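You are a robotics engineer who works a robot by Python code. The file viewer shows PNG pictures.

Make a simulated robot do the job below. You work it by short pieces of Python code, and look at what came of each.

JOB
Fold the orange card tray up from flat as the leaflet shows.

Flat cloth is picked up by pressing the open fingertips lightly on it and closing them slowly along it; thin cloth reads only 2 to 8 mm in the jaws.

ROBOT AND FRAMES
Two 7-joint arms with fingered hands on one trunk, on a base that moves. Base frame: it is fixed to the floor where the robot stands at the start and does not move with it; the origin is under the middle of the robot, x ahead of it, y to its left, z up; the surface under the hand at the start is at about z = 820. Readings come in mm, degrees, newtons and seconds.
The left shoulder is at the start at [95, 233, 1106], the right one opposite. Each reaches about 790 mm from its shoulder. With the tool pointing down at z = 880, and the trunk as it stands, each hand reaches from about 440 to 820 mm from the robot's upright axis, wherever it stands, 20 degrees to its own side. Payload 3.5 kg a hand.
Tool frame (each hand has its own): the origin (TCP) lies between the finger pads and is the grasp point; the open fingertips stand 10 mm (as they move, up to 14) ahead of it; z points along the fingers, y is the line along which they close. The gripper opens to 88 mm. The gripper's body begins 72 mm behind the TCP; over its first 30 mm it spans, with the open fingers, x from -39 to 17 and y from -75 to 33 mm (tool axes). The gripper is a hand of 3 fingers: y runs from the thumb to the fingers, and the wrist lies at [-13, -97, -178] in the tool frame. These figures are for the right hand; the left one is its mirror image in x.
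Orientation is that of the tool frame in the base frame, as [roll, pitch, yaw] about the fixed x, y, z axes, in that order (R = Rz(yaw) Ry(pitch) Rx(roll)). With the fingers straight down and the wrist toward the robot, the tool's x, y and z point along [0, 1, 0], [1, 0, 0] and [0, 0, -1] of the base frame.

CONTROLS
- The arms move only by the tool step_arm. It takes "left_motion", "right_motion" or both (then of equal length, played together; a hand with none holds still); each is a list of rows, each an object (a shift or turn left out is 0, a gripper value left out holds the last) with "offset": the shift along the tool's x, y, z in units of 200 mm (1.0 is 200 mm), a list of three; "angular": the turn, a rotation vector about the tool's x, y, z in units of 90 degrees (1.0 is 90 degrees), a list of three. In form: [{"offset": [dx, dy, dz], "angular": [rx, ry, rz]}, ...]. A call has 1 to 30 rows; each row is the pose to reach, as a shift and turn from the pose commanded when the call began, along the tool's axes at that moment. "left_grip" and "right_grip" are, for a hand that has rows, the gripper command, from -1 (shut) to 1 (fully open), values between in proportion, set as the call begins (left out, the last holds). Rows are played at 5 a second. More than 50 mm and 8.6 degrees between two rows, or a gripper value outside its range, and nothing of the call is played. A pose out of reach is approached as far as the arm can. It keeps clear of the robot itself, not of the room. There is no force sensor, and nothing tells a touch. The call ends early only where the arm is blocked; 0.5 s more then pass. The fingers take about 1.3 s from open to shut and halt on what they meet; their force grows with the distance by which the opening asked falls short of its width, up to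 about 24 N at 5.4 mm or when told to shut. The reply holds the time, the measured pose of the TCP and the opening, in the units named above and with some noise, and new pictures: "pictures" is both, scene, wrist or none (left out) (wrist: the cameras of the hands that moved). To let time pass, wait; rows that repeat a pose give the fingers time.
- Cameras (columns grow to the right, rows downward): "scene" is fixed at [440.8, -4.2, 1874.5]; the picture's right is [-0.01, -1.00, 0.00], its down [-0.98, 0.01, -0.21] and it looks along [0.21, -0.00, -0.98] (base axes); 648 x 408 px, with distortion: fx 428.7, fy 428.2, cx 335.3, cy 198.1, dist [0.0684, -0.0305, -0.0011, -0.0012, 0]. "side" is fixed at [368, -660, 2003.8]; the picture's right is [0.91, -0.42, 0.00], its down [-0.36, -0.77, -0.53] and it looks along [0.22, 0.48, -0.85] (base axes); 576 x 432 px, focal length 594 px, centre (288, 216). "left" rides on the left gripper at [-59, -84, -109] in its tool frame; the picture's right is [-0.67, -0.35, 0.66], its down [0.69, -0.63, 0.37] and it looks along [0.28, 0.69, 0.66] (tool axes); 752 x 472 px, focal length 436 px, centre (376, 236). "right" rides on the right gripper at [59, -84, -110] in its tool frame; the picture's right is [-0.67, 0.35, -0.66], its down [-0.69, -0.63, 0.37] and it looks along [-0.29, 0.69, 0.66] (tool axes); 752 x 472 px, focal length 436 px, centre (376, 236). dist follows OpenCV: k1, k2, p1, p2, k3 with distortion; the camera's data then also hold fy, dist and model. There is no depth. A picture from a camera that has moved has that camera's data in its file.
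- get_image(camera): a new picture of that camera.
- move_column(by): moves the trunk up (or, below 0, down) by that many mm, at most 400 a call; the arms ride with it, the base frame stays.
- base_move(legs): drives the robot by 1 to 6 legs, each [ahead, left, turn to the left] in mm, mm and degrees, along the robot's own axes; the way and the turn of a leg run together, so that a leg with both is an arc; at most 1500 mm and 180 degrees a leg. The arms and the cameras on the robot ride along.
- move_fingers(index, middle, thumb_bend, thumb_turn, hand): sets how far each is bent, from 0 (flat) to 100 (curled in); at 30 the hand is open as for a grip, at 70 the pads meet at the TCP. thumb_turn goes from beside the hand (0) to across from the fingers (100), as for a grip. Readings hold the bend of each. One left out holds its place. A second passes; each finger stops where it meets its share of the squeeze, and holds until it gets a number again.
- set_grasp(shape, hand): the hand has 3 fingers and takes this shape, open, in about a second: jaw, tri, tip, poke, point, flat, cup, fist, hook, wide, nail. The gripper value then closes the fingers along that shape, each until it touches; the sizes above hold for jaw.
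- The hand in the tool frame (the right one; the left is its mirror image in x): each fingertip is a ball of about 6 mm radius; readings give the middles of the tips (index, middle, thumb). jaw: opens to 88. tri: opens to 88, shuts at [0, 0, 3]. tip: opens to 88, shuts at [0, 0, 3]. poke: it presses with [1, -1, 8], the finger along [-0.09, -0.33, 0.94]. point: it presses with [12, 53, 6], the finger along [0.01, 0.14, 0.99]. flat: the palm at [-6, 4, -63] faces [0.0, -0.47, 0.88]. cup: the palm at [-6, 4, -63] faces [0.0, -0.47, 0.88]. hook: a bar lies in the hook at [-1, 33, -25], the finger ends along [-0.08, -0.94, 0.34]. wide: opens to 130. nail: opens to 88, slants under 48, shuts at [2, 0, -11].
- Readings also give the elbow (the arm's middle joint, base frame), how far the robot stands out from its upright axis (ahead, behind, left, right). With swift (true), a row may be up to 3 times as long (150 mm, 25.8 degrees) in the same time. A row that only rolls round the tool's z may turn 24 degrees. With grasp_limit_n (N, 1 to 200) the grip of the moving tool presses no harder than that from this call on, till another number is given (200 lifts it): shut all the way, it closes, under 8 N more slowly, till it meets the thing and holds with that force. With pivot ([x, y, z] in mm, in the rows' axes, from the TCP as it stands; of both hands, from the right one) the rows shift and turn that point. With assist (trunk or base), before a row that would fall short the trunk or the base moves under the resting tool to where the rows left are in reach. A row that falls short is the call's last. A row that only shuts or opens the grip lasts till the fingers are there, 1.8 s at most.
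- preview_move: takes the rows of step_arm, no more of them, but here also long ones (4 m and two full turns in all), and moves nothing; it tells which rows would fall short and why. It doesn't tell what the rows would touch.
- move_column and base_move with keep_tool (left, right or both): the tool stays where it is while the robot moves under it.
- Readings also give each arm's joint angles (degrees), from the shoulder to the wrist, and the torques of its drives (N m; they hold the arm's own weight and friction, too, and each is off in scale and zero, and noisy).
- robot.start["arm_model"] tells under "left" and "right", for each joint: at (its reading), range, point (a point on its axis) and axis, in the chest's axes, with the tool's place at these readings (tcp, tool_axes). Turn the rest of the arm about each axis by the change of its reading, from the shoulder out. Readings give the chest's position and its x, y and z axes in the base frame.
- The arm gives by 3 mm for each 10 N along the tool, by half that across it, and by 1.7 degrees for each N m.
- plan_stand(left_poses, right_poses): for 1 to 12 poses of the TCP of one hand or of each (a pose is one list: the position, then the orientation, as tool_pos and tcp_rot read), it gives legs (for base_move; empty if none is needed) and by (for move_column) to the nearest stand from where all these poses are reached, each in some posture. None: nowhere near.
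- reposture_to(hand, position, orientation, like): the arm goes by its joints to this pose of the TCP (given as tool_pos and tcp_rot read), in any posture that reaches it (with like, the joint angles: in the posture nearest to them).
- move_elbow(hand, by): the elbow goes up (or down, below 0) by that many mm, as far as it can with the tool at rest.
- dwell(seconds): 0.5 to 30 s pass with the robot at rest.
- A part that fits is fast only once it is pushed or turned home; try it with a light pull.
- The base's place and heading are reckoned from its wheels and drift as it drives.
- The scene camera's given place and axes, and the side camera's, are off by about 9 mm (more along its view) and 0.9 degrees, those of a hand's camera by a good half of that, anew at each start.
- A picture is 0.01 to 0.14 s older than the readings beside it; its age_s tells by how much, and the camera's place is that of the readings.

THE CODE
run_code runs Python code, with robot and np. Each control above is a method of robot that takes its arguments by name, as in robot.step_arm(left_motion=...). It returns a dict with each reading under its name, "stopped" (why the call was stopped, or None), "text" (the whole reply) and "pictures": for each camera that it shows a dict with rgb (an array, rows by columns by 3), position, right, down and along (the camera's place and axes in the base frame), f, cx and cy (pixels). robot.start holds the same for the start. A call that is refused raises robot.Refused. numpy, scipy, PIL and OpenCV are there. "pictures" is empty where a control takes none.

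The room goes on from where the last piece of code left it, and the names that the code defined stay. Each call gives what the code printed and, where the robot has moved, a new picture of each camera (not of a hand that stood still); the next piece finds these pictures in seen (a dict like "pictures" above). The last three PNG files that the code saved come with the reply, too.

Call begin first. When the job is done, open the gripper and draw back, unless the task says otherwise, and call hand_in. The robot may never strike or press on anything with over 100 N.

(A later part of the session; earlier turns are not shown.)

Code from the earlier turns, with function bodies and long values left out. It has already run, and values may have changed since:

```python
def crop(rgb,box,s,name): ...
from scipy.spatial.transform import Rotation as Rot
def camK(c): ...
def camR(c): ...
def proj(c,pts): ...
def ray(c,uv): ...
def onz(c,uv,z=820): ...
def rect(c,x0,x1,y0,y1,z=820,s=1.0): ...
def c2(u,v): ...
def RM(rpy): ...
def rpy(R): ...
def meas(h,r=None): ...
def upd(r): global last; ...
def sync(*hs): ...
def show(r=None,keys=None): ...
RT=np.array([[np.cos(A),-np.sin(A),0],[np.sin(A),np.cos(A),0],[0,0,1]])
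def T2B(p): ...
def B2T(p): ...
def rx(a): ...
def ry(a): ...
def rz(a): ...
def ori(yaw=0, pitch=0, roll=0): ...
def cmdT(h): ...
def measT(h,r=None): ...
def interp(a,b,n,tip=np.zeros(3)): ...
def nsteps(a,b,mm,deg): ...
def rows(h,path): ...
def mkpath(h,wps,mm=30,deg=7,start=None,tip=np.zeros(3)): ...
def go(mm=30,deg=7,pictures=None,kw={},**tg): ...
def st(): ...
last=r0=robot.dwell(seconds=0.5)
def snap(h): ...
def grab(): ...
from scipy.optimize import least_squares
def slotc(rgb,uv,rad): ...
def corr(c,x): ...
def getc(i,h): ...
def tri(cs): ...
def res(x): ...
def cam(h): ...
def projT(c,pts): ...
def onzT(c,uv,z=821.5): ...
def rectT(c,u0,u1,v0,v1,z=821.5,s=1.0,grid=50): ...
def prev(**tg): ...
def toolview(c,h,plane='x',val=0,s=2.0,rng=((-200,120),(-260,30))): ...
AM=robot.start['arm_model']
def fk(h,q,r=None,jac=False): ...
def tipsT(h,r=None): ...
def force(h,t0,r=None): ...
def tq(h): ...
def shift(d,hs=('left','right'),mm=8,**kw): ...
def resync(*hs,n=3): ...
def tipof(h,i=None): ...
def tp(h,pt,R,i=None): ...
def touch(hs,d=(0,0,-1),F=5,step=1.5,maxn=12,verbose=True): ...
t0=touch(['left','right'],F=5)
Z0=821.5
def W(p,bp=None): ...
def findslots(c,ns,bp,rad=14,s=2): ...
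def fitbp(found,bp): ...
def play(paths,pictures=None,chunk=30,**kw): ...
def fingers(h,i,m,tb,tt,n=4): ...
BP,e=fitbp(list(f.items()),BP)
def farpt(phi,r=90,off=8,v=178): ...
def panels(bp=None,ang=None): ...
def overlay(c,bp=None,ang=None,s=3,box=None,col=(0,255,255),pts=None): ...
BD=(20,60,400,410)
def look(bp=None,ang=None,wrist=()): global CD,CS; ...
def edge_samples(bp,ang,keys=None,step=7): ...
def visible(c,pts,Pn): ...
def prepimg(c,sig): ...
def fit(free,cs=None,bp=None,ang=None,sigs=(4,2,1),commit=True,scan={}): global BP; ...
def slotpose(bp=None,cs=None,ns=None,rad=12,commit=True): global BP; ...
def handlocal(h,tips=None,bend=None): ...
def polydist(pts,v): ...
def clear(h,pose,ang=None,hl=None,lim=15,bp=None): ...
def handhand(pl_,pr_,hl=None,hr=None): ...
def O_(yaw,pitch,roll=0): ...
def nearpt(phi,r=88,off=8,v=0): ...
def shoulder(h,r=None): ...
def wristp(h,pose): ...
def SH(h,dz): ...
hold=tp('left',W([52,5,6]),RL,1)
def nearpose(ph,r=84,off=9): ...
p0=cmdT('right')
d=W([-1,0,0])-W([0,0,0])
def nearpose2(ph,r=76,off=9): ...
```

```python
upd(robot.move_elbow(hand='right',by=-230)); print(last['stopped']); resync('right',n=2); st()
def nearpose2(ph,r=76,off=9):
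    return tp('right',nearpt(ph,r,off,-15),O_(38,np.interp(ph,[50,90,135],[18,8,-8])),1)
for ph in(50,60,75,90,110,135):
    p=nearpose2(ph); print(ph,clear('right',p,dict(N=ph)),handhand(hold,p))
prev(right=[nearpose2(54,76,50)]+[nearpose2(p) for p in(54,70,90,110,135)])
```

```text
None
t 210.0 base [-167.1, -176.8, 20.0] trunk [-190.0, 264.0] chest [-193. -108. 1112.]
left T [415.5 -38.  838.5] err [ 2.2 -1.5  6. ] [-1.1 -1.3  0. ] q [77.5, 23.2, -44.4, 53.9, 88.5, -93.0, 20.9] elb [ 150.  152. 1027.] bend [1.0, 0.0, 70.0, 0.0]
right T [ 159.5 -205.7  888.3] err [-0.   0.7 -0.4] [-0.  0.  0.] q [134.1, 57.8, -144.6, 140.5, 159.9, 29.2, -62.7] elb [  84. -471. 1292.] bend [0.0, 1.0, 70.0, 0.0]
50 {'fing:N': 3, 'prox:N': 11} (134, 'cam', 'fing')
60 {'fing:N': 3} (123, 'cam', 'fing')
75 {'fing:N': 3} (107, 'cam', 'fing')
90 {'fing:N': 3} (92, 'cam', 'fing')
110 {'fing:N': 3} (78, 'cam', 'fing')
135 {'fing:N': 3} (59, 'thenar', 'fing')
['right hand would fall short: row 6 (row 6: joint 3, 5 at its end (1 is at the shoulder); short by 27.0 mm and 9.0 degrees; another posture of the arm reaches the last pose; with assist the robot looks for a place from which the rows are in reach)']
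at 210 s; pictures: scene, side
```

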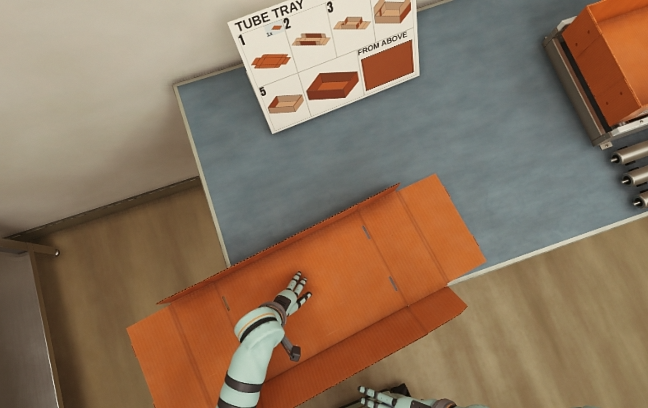

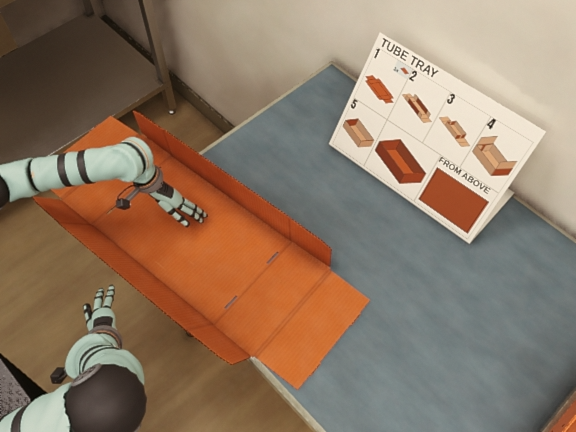

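```python
def ik(h,pose,q0,wq=0.3):
    rg=np.array(AM[h]['range'])
    def f(q):
        p,R,_=fk(h,q); return np.r_[p-pose[0],np.degrees(Rot.from_matrix(R@pose[1].T).as_rotvec())*3,(q-q0)*wq*0.05]
    s=least_squares(f,np.clip(q0,rg[:,0]+3,rg[:,1]-3),bounds=(rg[:,0]+2,rg[:,1]-2)); return s.x,np.abs(s.fun[:6]).max()
qn=np.array([70,65,-60,110,100,-50,30.])
for p in [nearpose2(54,76,50),nearpose2(90),nearpose2(135)]:
    q,e=ik('right',p,qn); print(q.round(0),round(e,1),fk('right',q)[2][3].round(0))
free=(np.array([220,-380,1030.]),ori(45,5))
q,e=ik('right',free,qn); print(q.round(0),e,fk('right',q)[2][3].round(0))
mid=(cmdT('right')[0]+[10,-40,70],cmdT('right')[1])
if prev(right=[mid,free]):
    go(right=[mid,free]); st()
```

```text
[ 29.  52. -47. 138.  36. -64.  54.] 0.0 [ -40. -561.  922.]
[ 61.  58. -57. 127.  63. -68.  60.] 0.0 [  66. -549. 1025.]
[ 83.  53. -71. 107.  89. -71.  51.] 0.0 [ 122. -499. 1093.]
[ 73. 106. -53. 125. 127. -53.   7.] 0.005227051782798894 [ -88. -630. 1203.]
['right hand would fall short: row 1, 2 (row 1: joint 3, 5 at its end (1 is at the shoulder); short by 56.0 mm and 0.0 degrees; another posture of the arm reaches the last pose; with assist the robot looks for a place from which the rows are in reach)']
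at 210 s; pictures: scene, side
```

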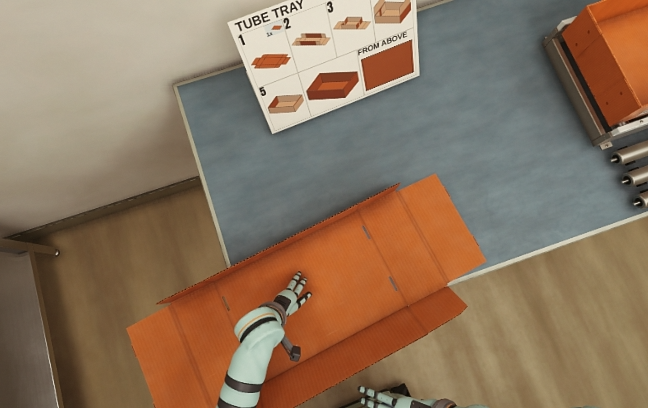

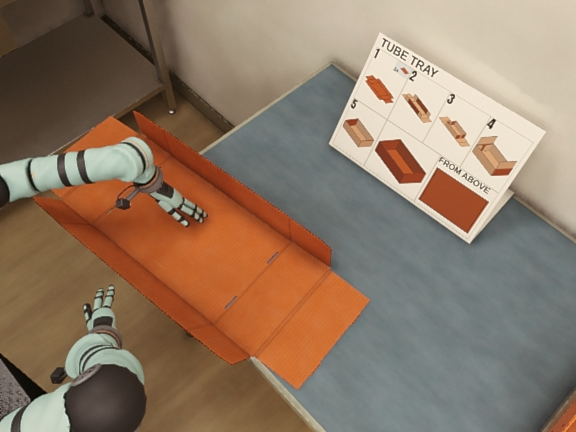

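```python
def jpath(h,q1,q0=None,n=15):
    q0=np.array(last[h+'_joint angles']) if q0 is None else q0; worst=999; ps=[]; hh=999
    for s in np.linspace(0,1,n):
        p,R,pts=fk(h,q0+(q1-q0)*s); c=clear(h,(p,R),lim=400); worst=min([worst]+list(c.values())); ps.append(p)
        o='left' if h=='right' else 'right'
        hh=min(hh,(handhand(measT(o),(p,R)) if h=='right' else handhand((p,R),measT(o)))[0])
    return worst,hh,np.array(ps)
cands=[]
for pos,o in[([220,-380,1030],ori(45,5)),([200,-330,1000],ori(45,5)),([170,-330,960],ori(55,10)),([200,-450,1050],ori(30,0)),([160,-260,960],ori(60,5))]:
    for qn_ in([70,65,-60,110,100,-50,30.],[110,70,-100,120,130,-40,0.]):
        q,e=ik('right',(np.array(pos,float),o),np.array(qn_)); w,hh,ps=jpath('right',q); cands.append((pos,o,q))
        print(len(cands)-1,pos,q.round(0),round(e,1),'clear',w,hh,'min',ps.min(0).round(0),'max',ps.max(0).round(0))
```

```text
0 [220, -380, 1030] [ 73. 106. -53. 125. 127. -53.   7.] 0.0 clear 30 114 min [ 144. -380.  891.] max [ 220. -150. 1030.]
1 [220, -380, 1030] [114. 107. -98. 125. 126. -50.   4.] 0.0 clear 30 112 min [ 156. -380.  891.] max [ 220. -182. 1030.]
2 [200, -330, 1000] [ 72. 100. -53. 134. 109. -50.  25.] 0.0 clear 30 134 min [ 117. -330.  891.] max [ 200. -140. 1000.]
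3 [200, -330, 1000] [113. 102. -99. 135. 107. -42.  22.] 0.0 clear 30 128 min [ 138. -330.  891.] max [ 200. -174. 1000.]
4 [170, -330, 960] [ 64. 106. -59. 138. 113. -32.  -3.] 0.0 clear 30 134 min [ 126. -330.  891.] max [ 170. -152.  967.]
5 [170, -330, 960] [ 105.  107. -104.  138.  111.  -28.   -5.] 0.0 clear 30 131 min [ 140. -330.  891.] max [ 170. -184.  960.]
6 [200, -450, 1050] [ 20.  86.  19. 121. 125. -95.  36.] 0.0 clear 30 140 min [  90. -450.  891.] max [ 201.  -95. 1050.]
7 [200, -450, 1050] [113. 116. -92. 125. 126. -64.  18.] 0.0 clear 30 114 min [ 155. -450.  891.] max [ 203. -183. 1050.]
8 [160, -260, 960] [ 69.  89. -54. 140. 100. -51.  26.] 0.0 clear 30 140 min [  73. -260.  891.] max [ 160. -128.  963.]
9 [160, -260, 960] [108.  92. -99. 141.  95. -35.  23.] 0.0 clear 30 137 min [ 104. -260.  891.] max [ 160. -163.  960.]
at 210 s; pictures: none, as the robot has not moved
```

```python
def repost(h,pos,R,like):
    upd(robot.reposture_to(hand=h,position=T2B(pos).tolist(),orientation=rpy(RT@R).tolist(),like=[float(x) for x in like])); print(last['stopped']); resync(h,n=2)
pos,o,q=cands[3]; repost('right',pos,o,q); st()
prev(right=[nearpose2(54,76,50)]+[nearpose2(p) for p in(54,70,90,110,135)])
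```

```text
None
t 212.9 base [-167.0, -176.8, 20.0] trunk [-190.0, 264.0] chest [-192. -107. 1109.]
left T [415.9 -38.5 838.4] err [ 2.6 -2.   5.9] [-0.8 -1.4 -0. ] q [77.6, 23.3, -44.3, 54.1, 88.6, -93.3, 21.2] elb [ 156.  152. 1022.] bend [1.0, 0.0, 70.0, 0.0]
right T [ 200.9 -331.3  999. ] err [ 0.  0. -0.] [ 0.  0. -0.] q [112.0, 103.2, -97.5, 135.4, 107.9, -43.5, 22.0] elb [ -69. -622. 1220.] bend [0.0, 1.0, 70.0, 0.0]
['every row is in reach']
at 213 s; pictures: scene, right, side
```

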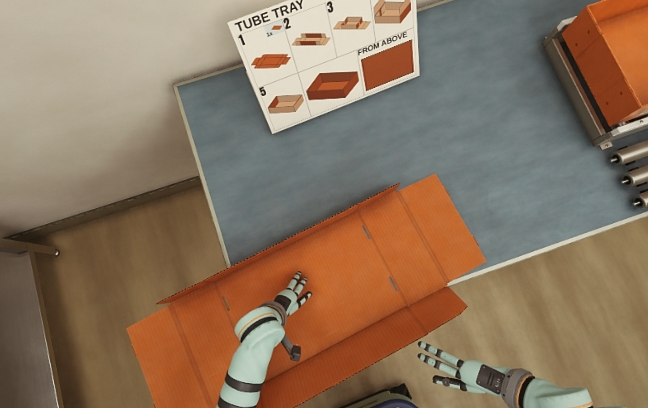

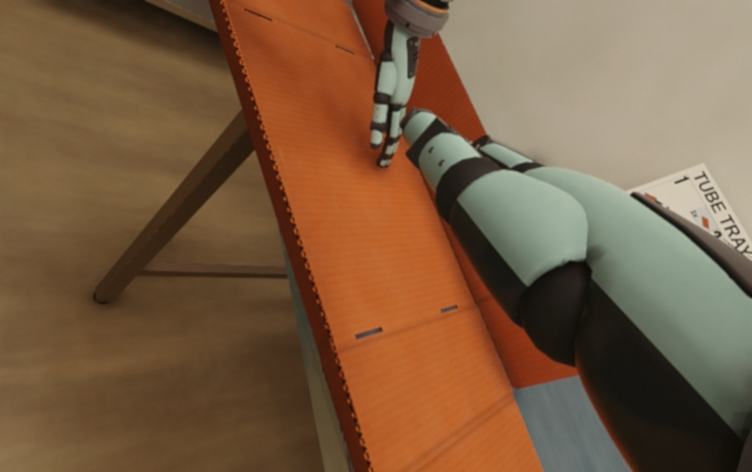

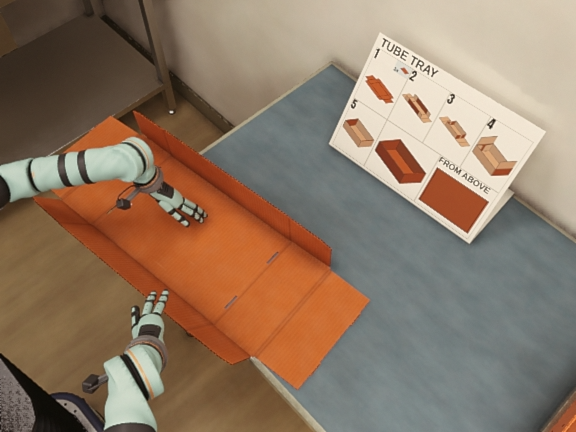

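```python
def pathclear(h,wps,ang=None,lim=12,start=None,hl=None,bp=None):
    out={}; hl=hl or handlocal(h)
    for p in mkpath(h,wps,15,5,start):
        for k,v in clear(h,p,ang,hl,lim,bp).items(): out[k]=min(v,out.get(k,999))
    return out
w=[tp('right',W([-235,-40,130]),O_(50,8),1),tp('right',W([-228,-15,70]),O_(48,12),1),nearpose2(54,76,25)]
print(pathclear('right',w,lim=20))
if prev(right=w+[nearpose2(p) for p in(54,70,90,110,135)]):
    go(mm=20,right=w); st()
    go(mm=6,right=[nearpose2(p) for p in range(55,111,5)]); st()
    slotpose(); fit(['N'],scan={'N':(85,120,1)},sigs=(1.5,1)); look()
```

```text
{'fing:N': 19}
['every row is in reach']
t 216.4 base [-167.1, -176.8, 20.0] trunk [-190.0, 264.0] chest [-191. -107. 1109.]
left T [415.4 -38.4 837.5] err [ 2.1 -1.9  5. ] [-0.9 -1.1  0.1] q [77.7, 23.4, -44.3, 54.4, 88.8, -93.7, 21.5] elb [ 155.  151. 1020.] bend [1.0, 0.0, 70.0, 0.0]
right T [ 181.5 -182.7  831.7] err [0.  2.  0.4] [ 0.1 -0.   0.1] q [104.1, 57.9, -125.5, 137.8, 2.7, -57.5, 130.5] elb [ 123. -500. 1172.] bend [0.0, 1.0, 70.0, 0.0]
t 222.1 base [-167.0, -176.8, 20.0] trunk [-190.0, 264.0] chest [-193. -108. 1111.]
left T [415.7 -37.9 837.9] err [ 2.4 -1.4  5.4] [-1.  -1.5 -0. ] q [77.4, 23.1, -44.1, 53.8, 88.2, -93.2, 21.0] elb [ 157.  153. 1024.] bend [1.0, 0.0, 70.0, 0.0]
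right T [ 255.8 -181.6  882. ] err [-2.3  2.   1.1] [ 0.2 -0.1  0.8] q [132.4, 46.4, -138.2, 119.7, 24.9, -19.1, 117.0] elb [ 110. -413. 1293.] bend [0.0, 0.0, 70.0, 0.0]
slots ['FL', 'FR', 'NR', 'FR'] [ 437.1 -104.9    5.4] [-0.2  0.2  0.3 -0.6 -1.7  0.4  0.8 -0.1]
fit [ 437.1 -104.9    5.4] {'N': 110.0}
at 222 s; pictures: scene, right, side, a.png, b.png
```

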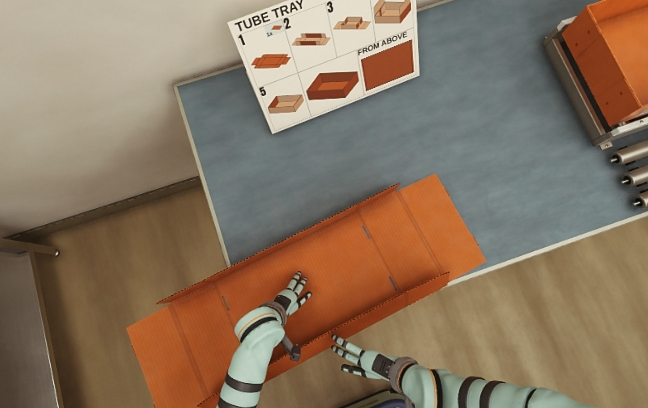

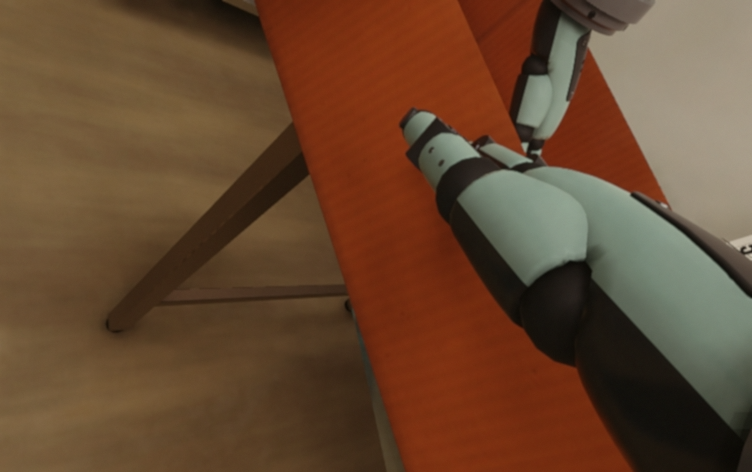

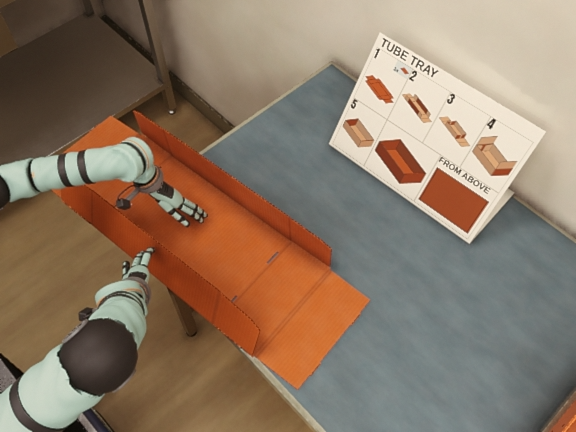

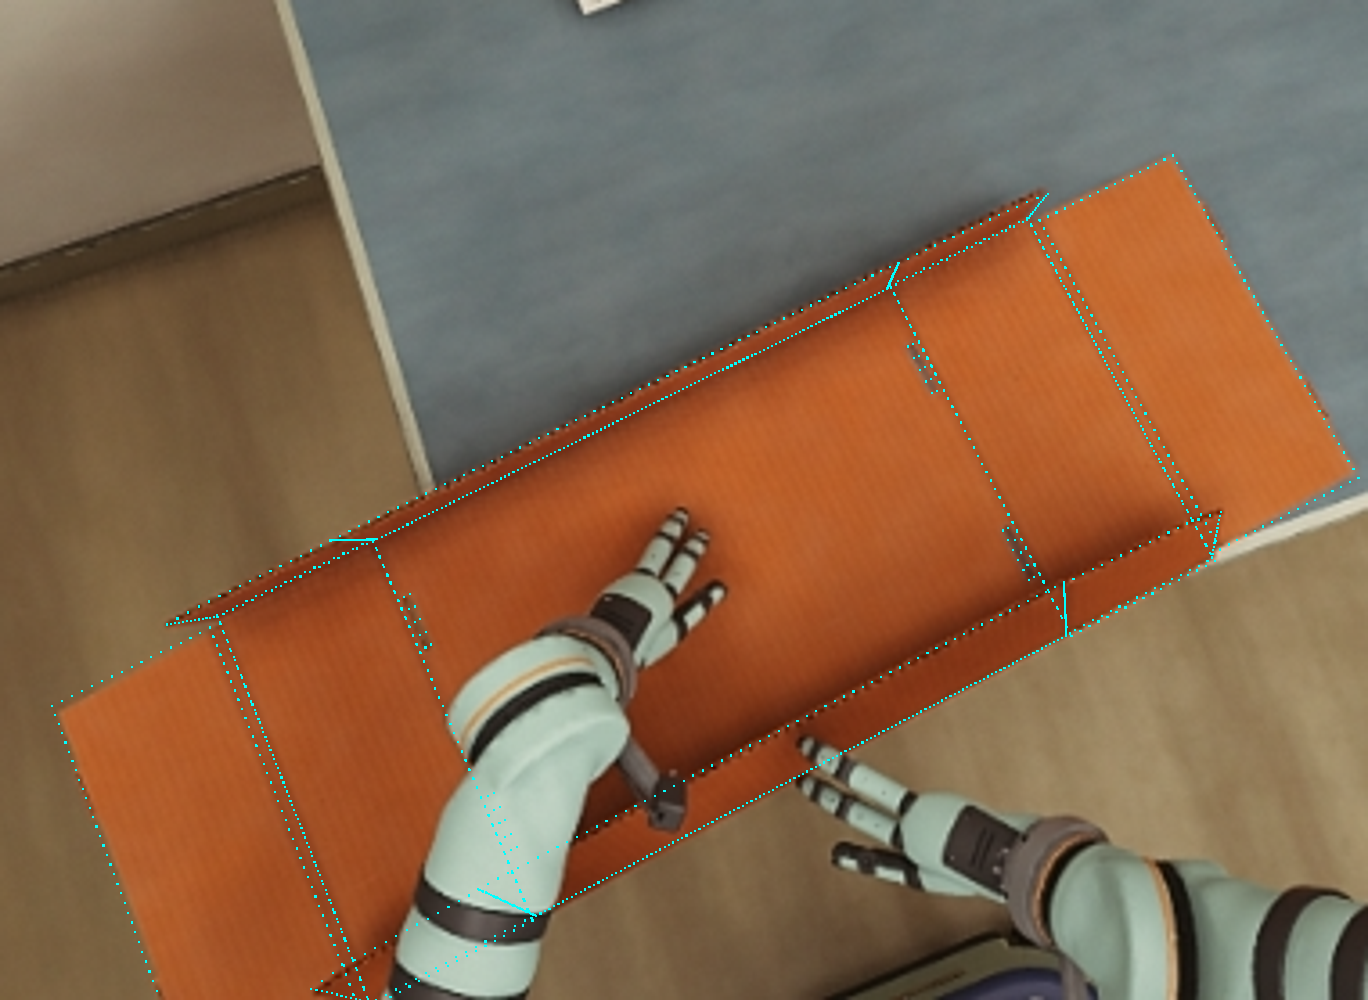

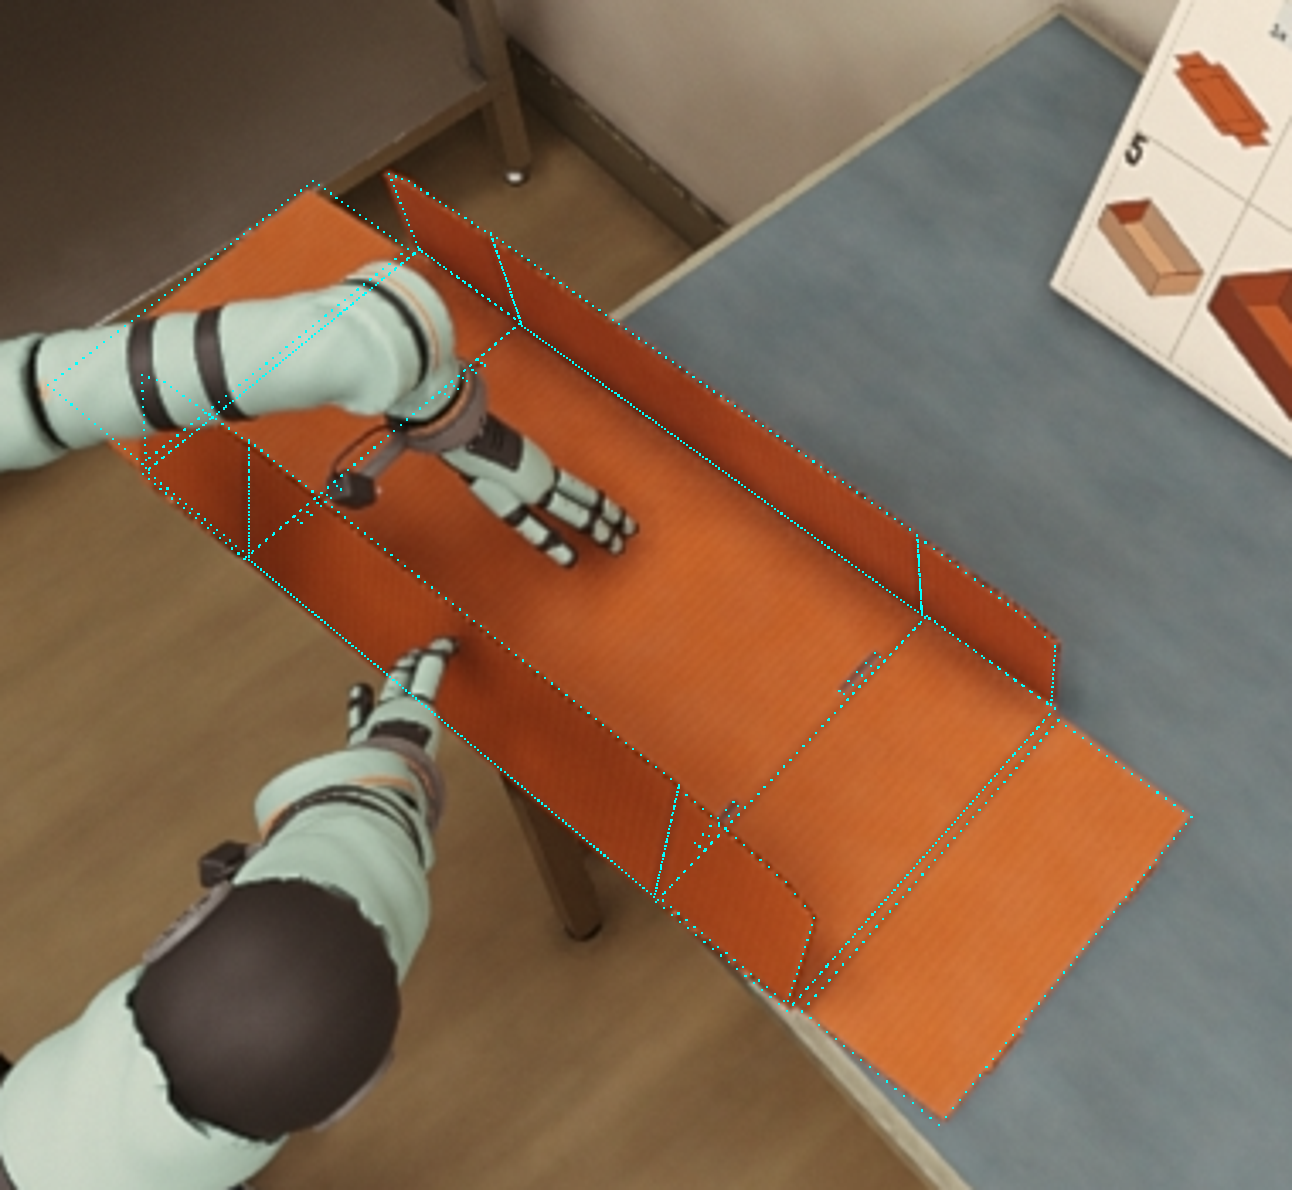

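```python
go(mm=6,right=[nearpose2(p) for p in (115,120,125,129,133)]); st()
fit(['N'],scan={'N':(115,150,1)},sigs=(1.5,1)); overlay(cam('side'),s=3.4,box=BD).save('c.png')
go(mm=7,right=[nearpose2(p) for p in range(128,72,-5)]); upd(robot.dwell(seconds=2))
slotpose(); fit(['N','F'],scan={'N':(70,110,1)},sigs=(1.5,1)); look(); st()
```

```text
t 223.9 base [-167.0, -176.9, 20.0] trunk [-190.0, 264.0] chest [-193. -107. 1111.]
left T [415.8 -37.5 837.9] err [ 2.5 -1.   5.4] [-1.  -1.5 -0. ] q [77.6, 23.2, -44.0, 54.2, 88.4, -93.5, 21.3] elb [ 155.  154. 1023.] bend [1.0, 0.0, 70.0, 0.0]
right T [ 281.4 -182.3  878.2] err [-1.1  1.4  3.7] [ 0.7 -0.9  0.4] q [137.4, 35.7, -145.7, 109.4, 42.9, -4.2, 100.4] elb [ 114. -357. 1304.] bend [0.0, 0.0, 70.0, 0.0]
fit [ 437.1 -104.9    5.4] {'N': 130.4}
slots ['FL', 'FR', 'NR', 'FR', 'NR'] [ 436.6 -105.2    5.6] [-0.2  0.1  0.5 -0.6 -0.5  0.   1.  -0.1 -0.5  0.5]
fit [ 436.6 -105.2    5.6] {'N': 88.2, 'F': 92.4}
t 229.2 base [-167.0, -176.8, 20.0] trunk [-190.0, 264.0] chest [-193. -106. 1111.]
left T [415.8 -37.9 838. ] err [ 2.6 -1.4  5.5] [-1.  -1.5  0.1] q [77.4, 23.2, -44.1, 54.1, 88.3, -93.2, 21.0] elb [ 153.  152. 1024.] bend [1.0, 0.0, 70.0, 0.0]
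right T [ 209.4 -186.7  855.9] err [-1.7  0.3  2. ] [ 0.  -0.   0.2] q [104.6, 62.5, -116.5, 133.8, 19.0, -45.4, 111.2] elb [ 107. -516. 1182.] bend [0.0, 0.0, 70.0, 0.0]
at 229 s; pictures: scene, right, side, c.png, a.png, b.png
```

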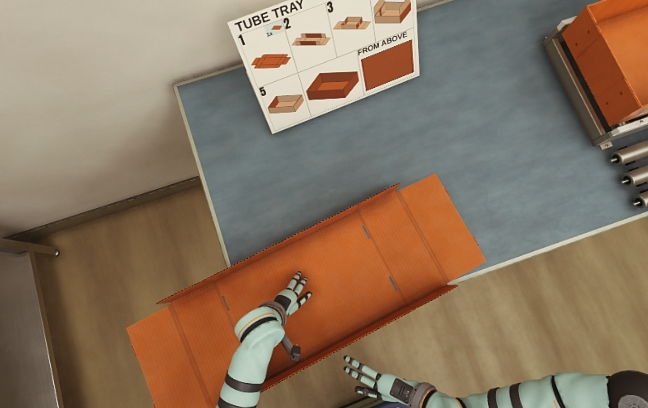

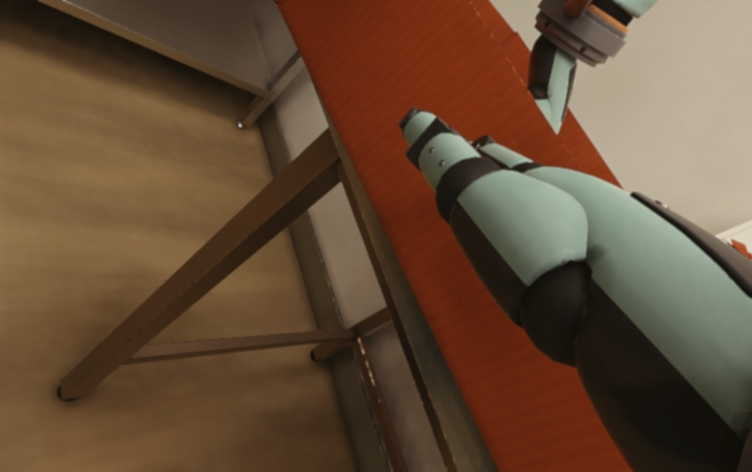

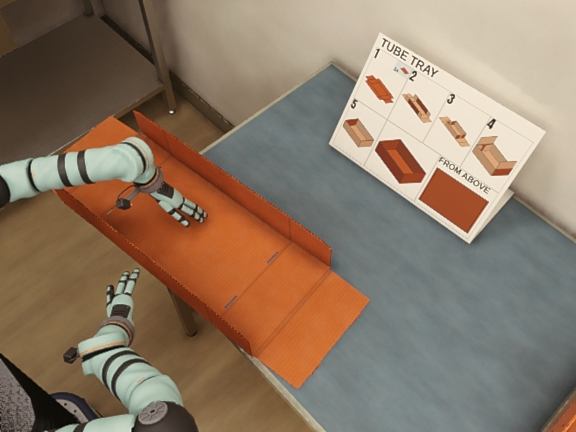

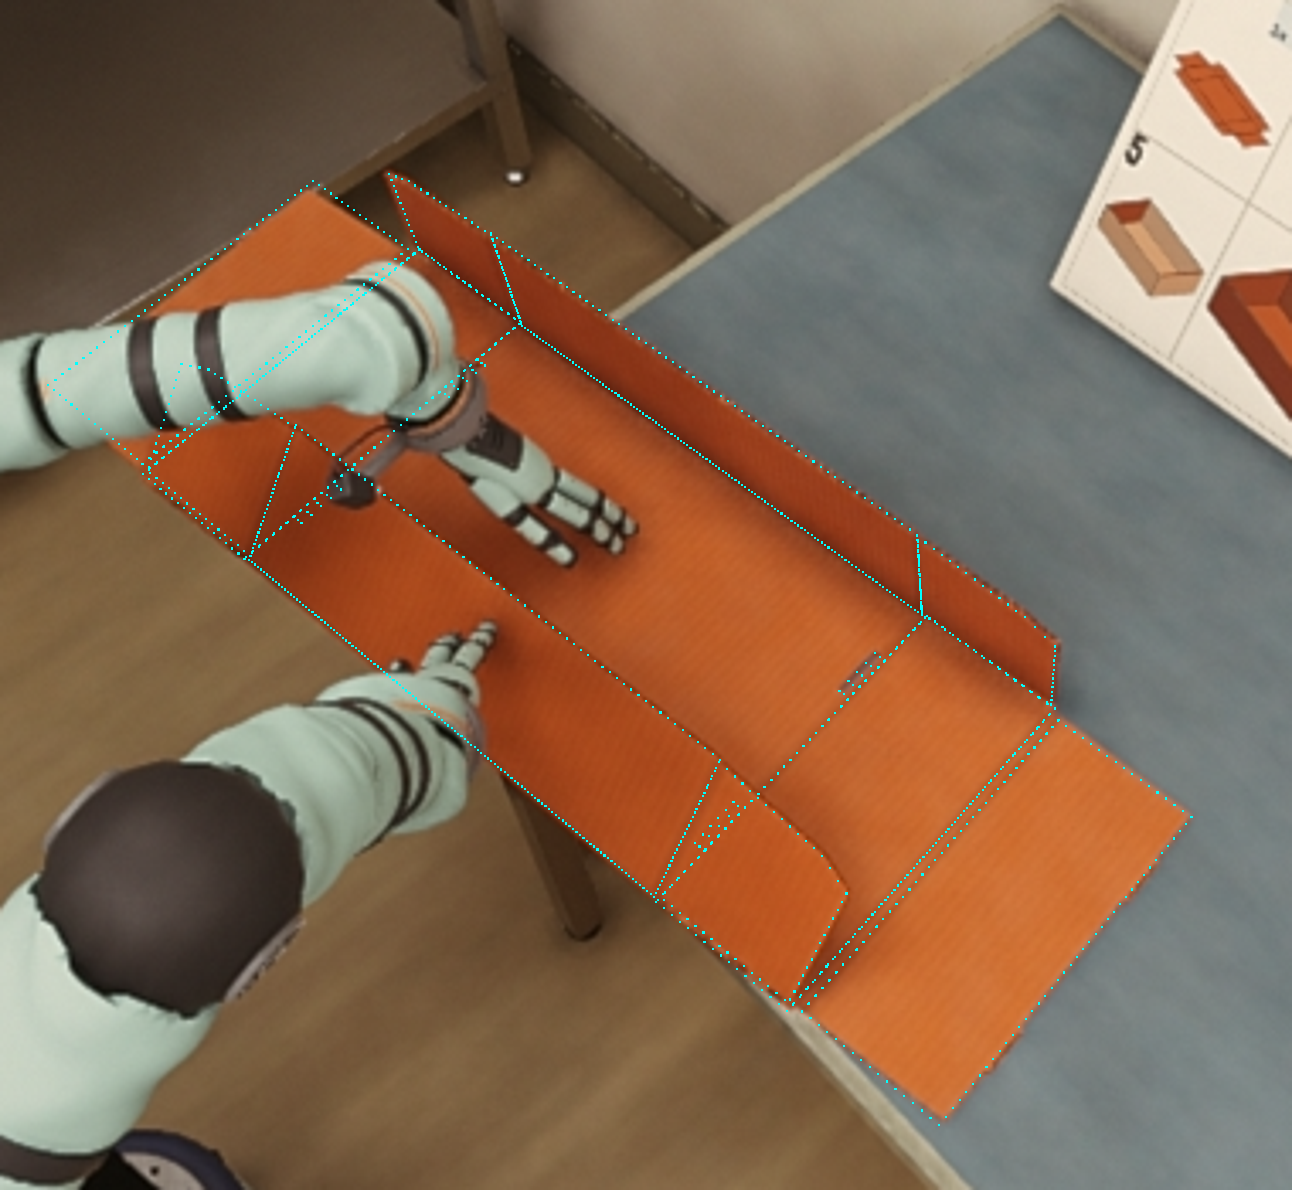

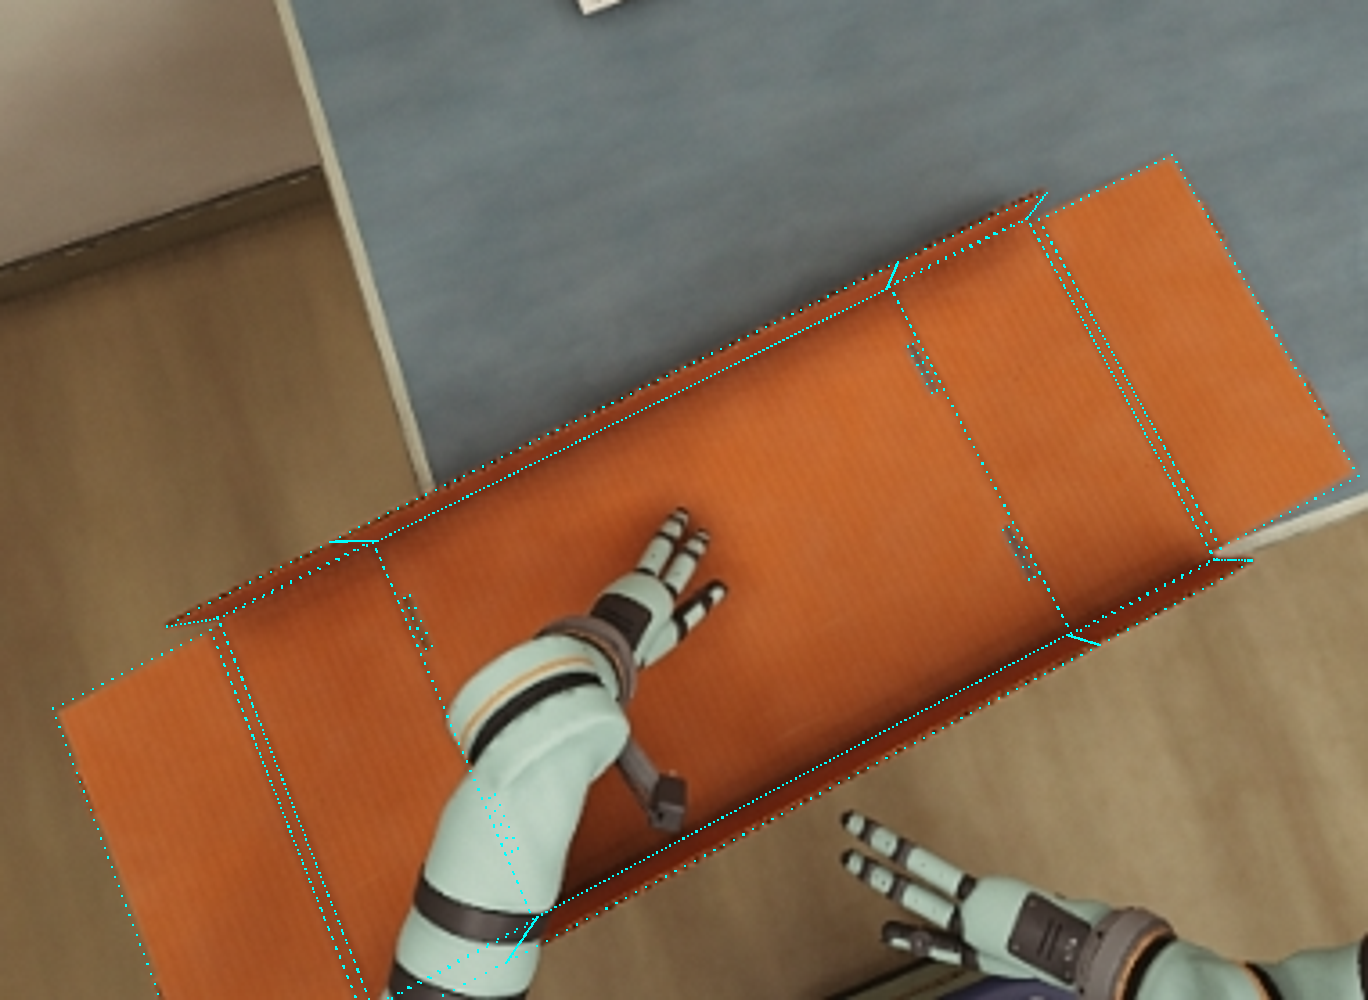

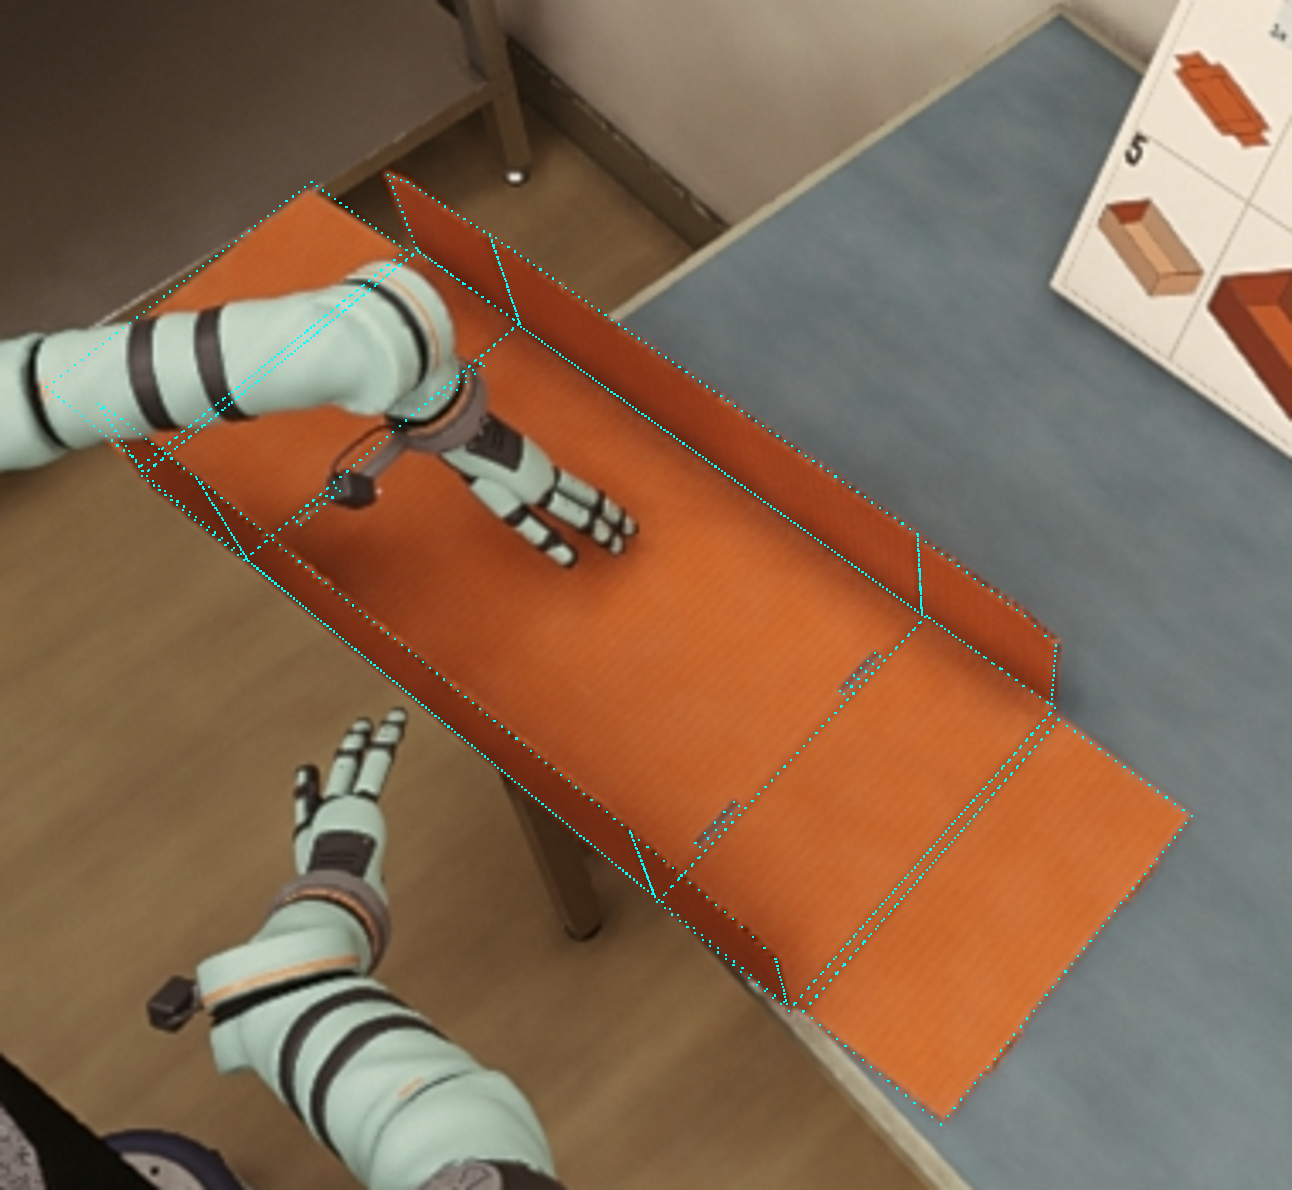

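```python
w=[tp('right',W([-190,-150,150]),O_(45,5),1)]
print(pathclear('right',w,lim=20))
if prev(right=w): go(right=w)
fingers('right',35,35,0,0); resync('right',n=2); st()
def earpose(h,ear,th,R,r=82,hh=64,gap=1.5,wall=90):
    s=1 if ear[0]=='F' else -1; t=1 if ear[1]=='L' else -1; q=np.radians(th)
    e=np.array([0,t,0.]); nn=np.array([-s,0,0.]); g=e*np.cos(q)+nn*np.sin(q); no=e*np.sin(q)-nn*np.cos(q)  # outer normal
    o=np.array([s*129.5,t*190,0]); pose=tp(h,W(o+r*g+[0,0,hh]),R)
    nm,pl,rad=handlocal(h); pts=pl@R.T+pose[0]; noW=rz(BP[2])@no
    m=(pts[:,2]-rad*0.5<Z0+101)&np.isin(nm,['fing','prox'])
    d=((pts[m]-W(o))@noW-rad[m]).min()
    return (pose[0]+noW*(3+gap-1.5-d),R)
RE=O_(45,0)
for th in(0,45,90,135):
    p=earpose('right','NR',th,RE); print(th,p[0].round(0),clear('right',p,dict(NR=th)),handhand(measT('left'),p))
w=[earpose('right','NR',0,RE,hh=140,gap=20),earpose('right','NR',0,RE,gap=20)]
print(pathclear('right',w)); prev(right=w+[earpose('right','NR',th,RE) for th in(0,45,90,135)])
```

```text
{}
['every row is in reach']
right [35.0, 35.0, 0.0, 3.0] [[4.6, 43.6, 3.9], [-8.9, 45.2, 2.9], [90.1, -38.5, -75.1]]
t 234.3 base [-167.0, -176.8, 20.0] trunk [-190.0, 264.0] chest [-193. -108. 1112.]
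left T [415.7 -38.  837.8] err [ 2.4 -1.5  5.3] [-1.  -1.4  0.1] q [77.4, 23.0, -44.1, 53.8, 88.2, -93.2, 21.0] elb [ 153.  152. 1024.] bend [1.0, 0.0, 70.0, 0.0]
right T [ 199.9 -331.1  949.8] err [ 0.  0. -0.] [ 0. -0. -0.] q [141.5, 94.5, -144.2, 132.5, 105.6, -21.6, 2.9] elb [ -46. -601. 1254.] bend [35.0, 35.0, 0.0, 3.0]
0 [ 288. -423.  889.] {'fing:NR': 0, 'prox:NR': 0} (295, 'thumb', 'fing')
45 [ 352. -401.  889.] {'fing:NR': 1, 'prox:NR': 3} (255, 'thumb', 'fing')
90 [ 379. -348.  889.] {'fing:NR': 3, 'prox:NR': 3} (199, 'thumb', 'fing')
135 [ 363. -289.  889.] {'fing:NR': 5, 'prox:NR': 5} (145, 'thumb', 'fing')
Traceback (most recent call last):
  File "code41", line 17, in <module>
    w=[earpose('right','NR',0,RE,hh=140,gap=20),earpose('right','NR',0,RE,gap=20)]
       ~~~~~~~^^^^^^^^^^^^^^^^^^^^^^^^^^^^^^^^^
  File "code41", line 12, in earpose
    d=((pts[m]-W(o))@noW-rad[m]).min()
ValueError: zero-size array to reduction operation minimum which has no identity
at 234 s; pictures: scene, right, side
```

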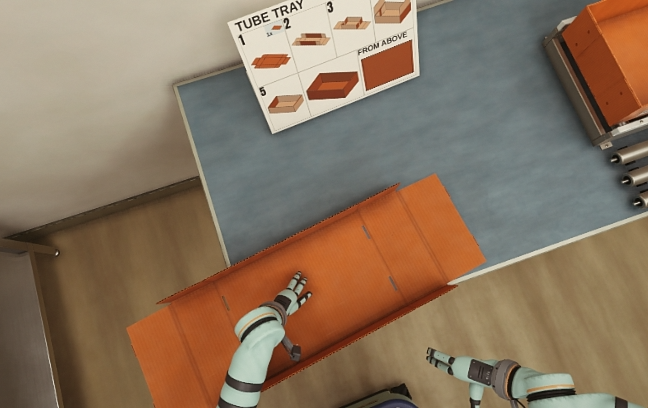

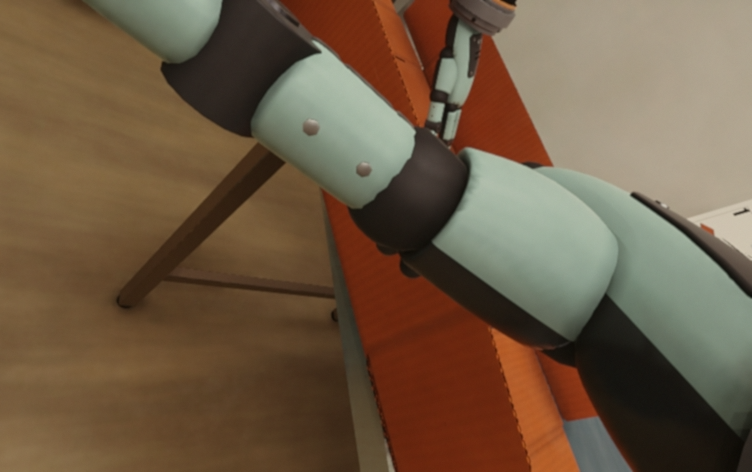

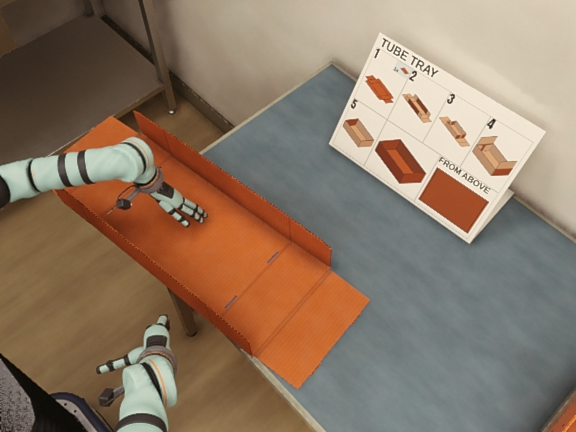

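```python
def up(p,dz): return (p[0]+[0,0,dz],p[1])
upd(robot.move_elbow(hand='right',by=-130)); resync('right',n=2); st()
w=[up(earpose('right','NR',0,RE,gap=20),50),earpose('right','NR',0,RE,gap=20)]
print(pathclear('right',w))
if prev(right=w+[earpose('right','NR',th,RE) for th in(0,45,90,135)]):
    go(mm=20,right=w)
    go(mm=8,right=[earpose('right','NR',th,RE) for th in range(0,91,5)]); st()
    slotpose(); fit(['NR','N'],scan={'NR':(70,110,1)},sigs=(1.5,1)); look()
```

```text
t 237.7 base [-167.1, -176.8, 20.0] trunk [-190.0, 264.0] chest [-193. -108. 1110.]
left T [415.5 -38.6 837.6] err [ 2.2 -2.1  5.1] [-0.7 -1.   0.1] q [77.8, 23.1, -44.5, 53.5, 88.8, -93.5, 21.1] elb [ 154.  152. 1023.] bend [1.0, 0.0, 70.0, 0.0]
right T [ 200.6 -331.2  949. ] err [-0.1 -0.   0.1] [ 0. -0. -0.] q [41.9, 92.0, -28.3, 132.3, 105.7, -53.7, 17.1] elb [ -59. -636. 1126.] bend [35.0, 35.0, 0.0, 3.0]
{}
['every row is in reach']
t 245.1 base [-167.0, -176.9, 20.0] trunk [-190.0, 264.0] chest [-195. -110. 1111.]
left T [418.3 -38.8 842.4] err [ 5.  -2.3  9.9] [-1.5 -2.9  2.1] q [77.2, 24.1, -44.4, 55.4, 87.1, -91.8, 22.9] elb [ 155.  157. 1019.] bend [1.0, 0.0, 70.0, 0.0]
right T [ 378.4 -354.8  892.1] err [-1.1 -6.8  3.2] [ 0.1 -0.7 -1. ] q [61.8, 61.4, -41.6, 85.4, 107.7, -71.8, -1.0] elb [  63. -560. 1048.] bend [37.0, 38.0, 0.0, 3.0]
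few slots []
fit [ 436.6 -105.2    5.6] {'NR': 83.6, 'N': 93.4}
at 245 s; pictures: scene, right, left, side, a.png, b.png
```

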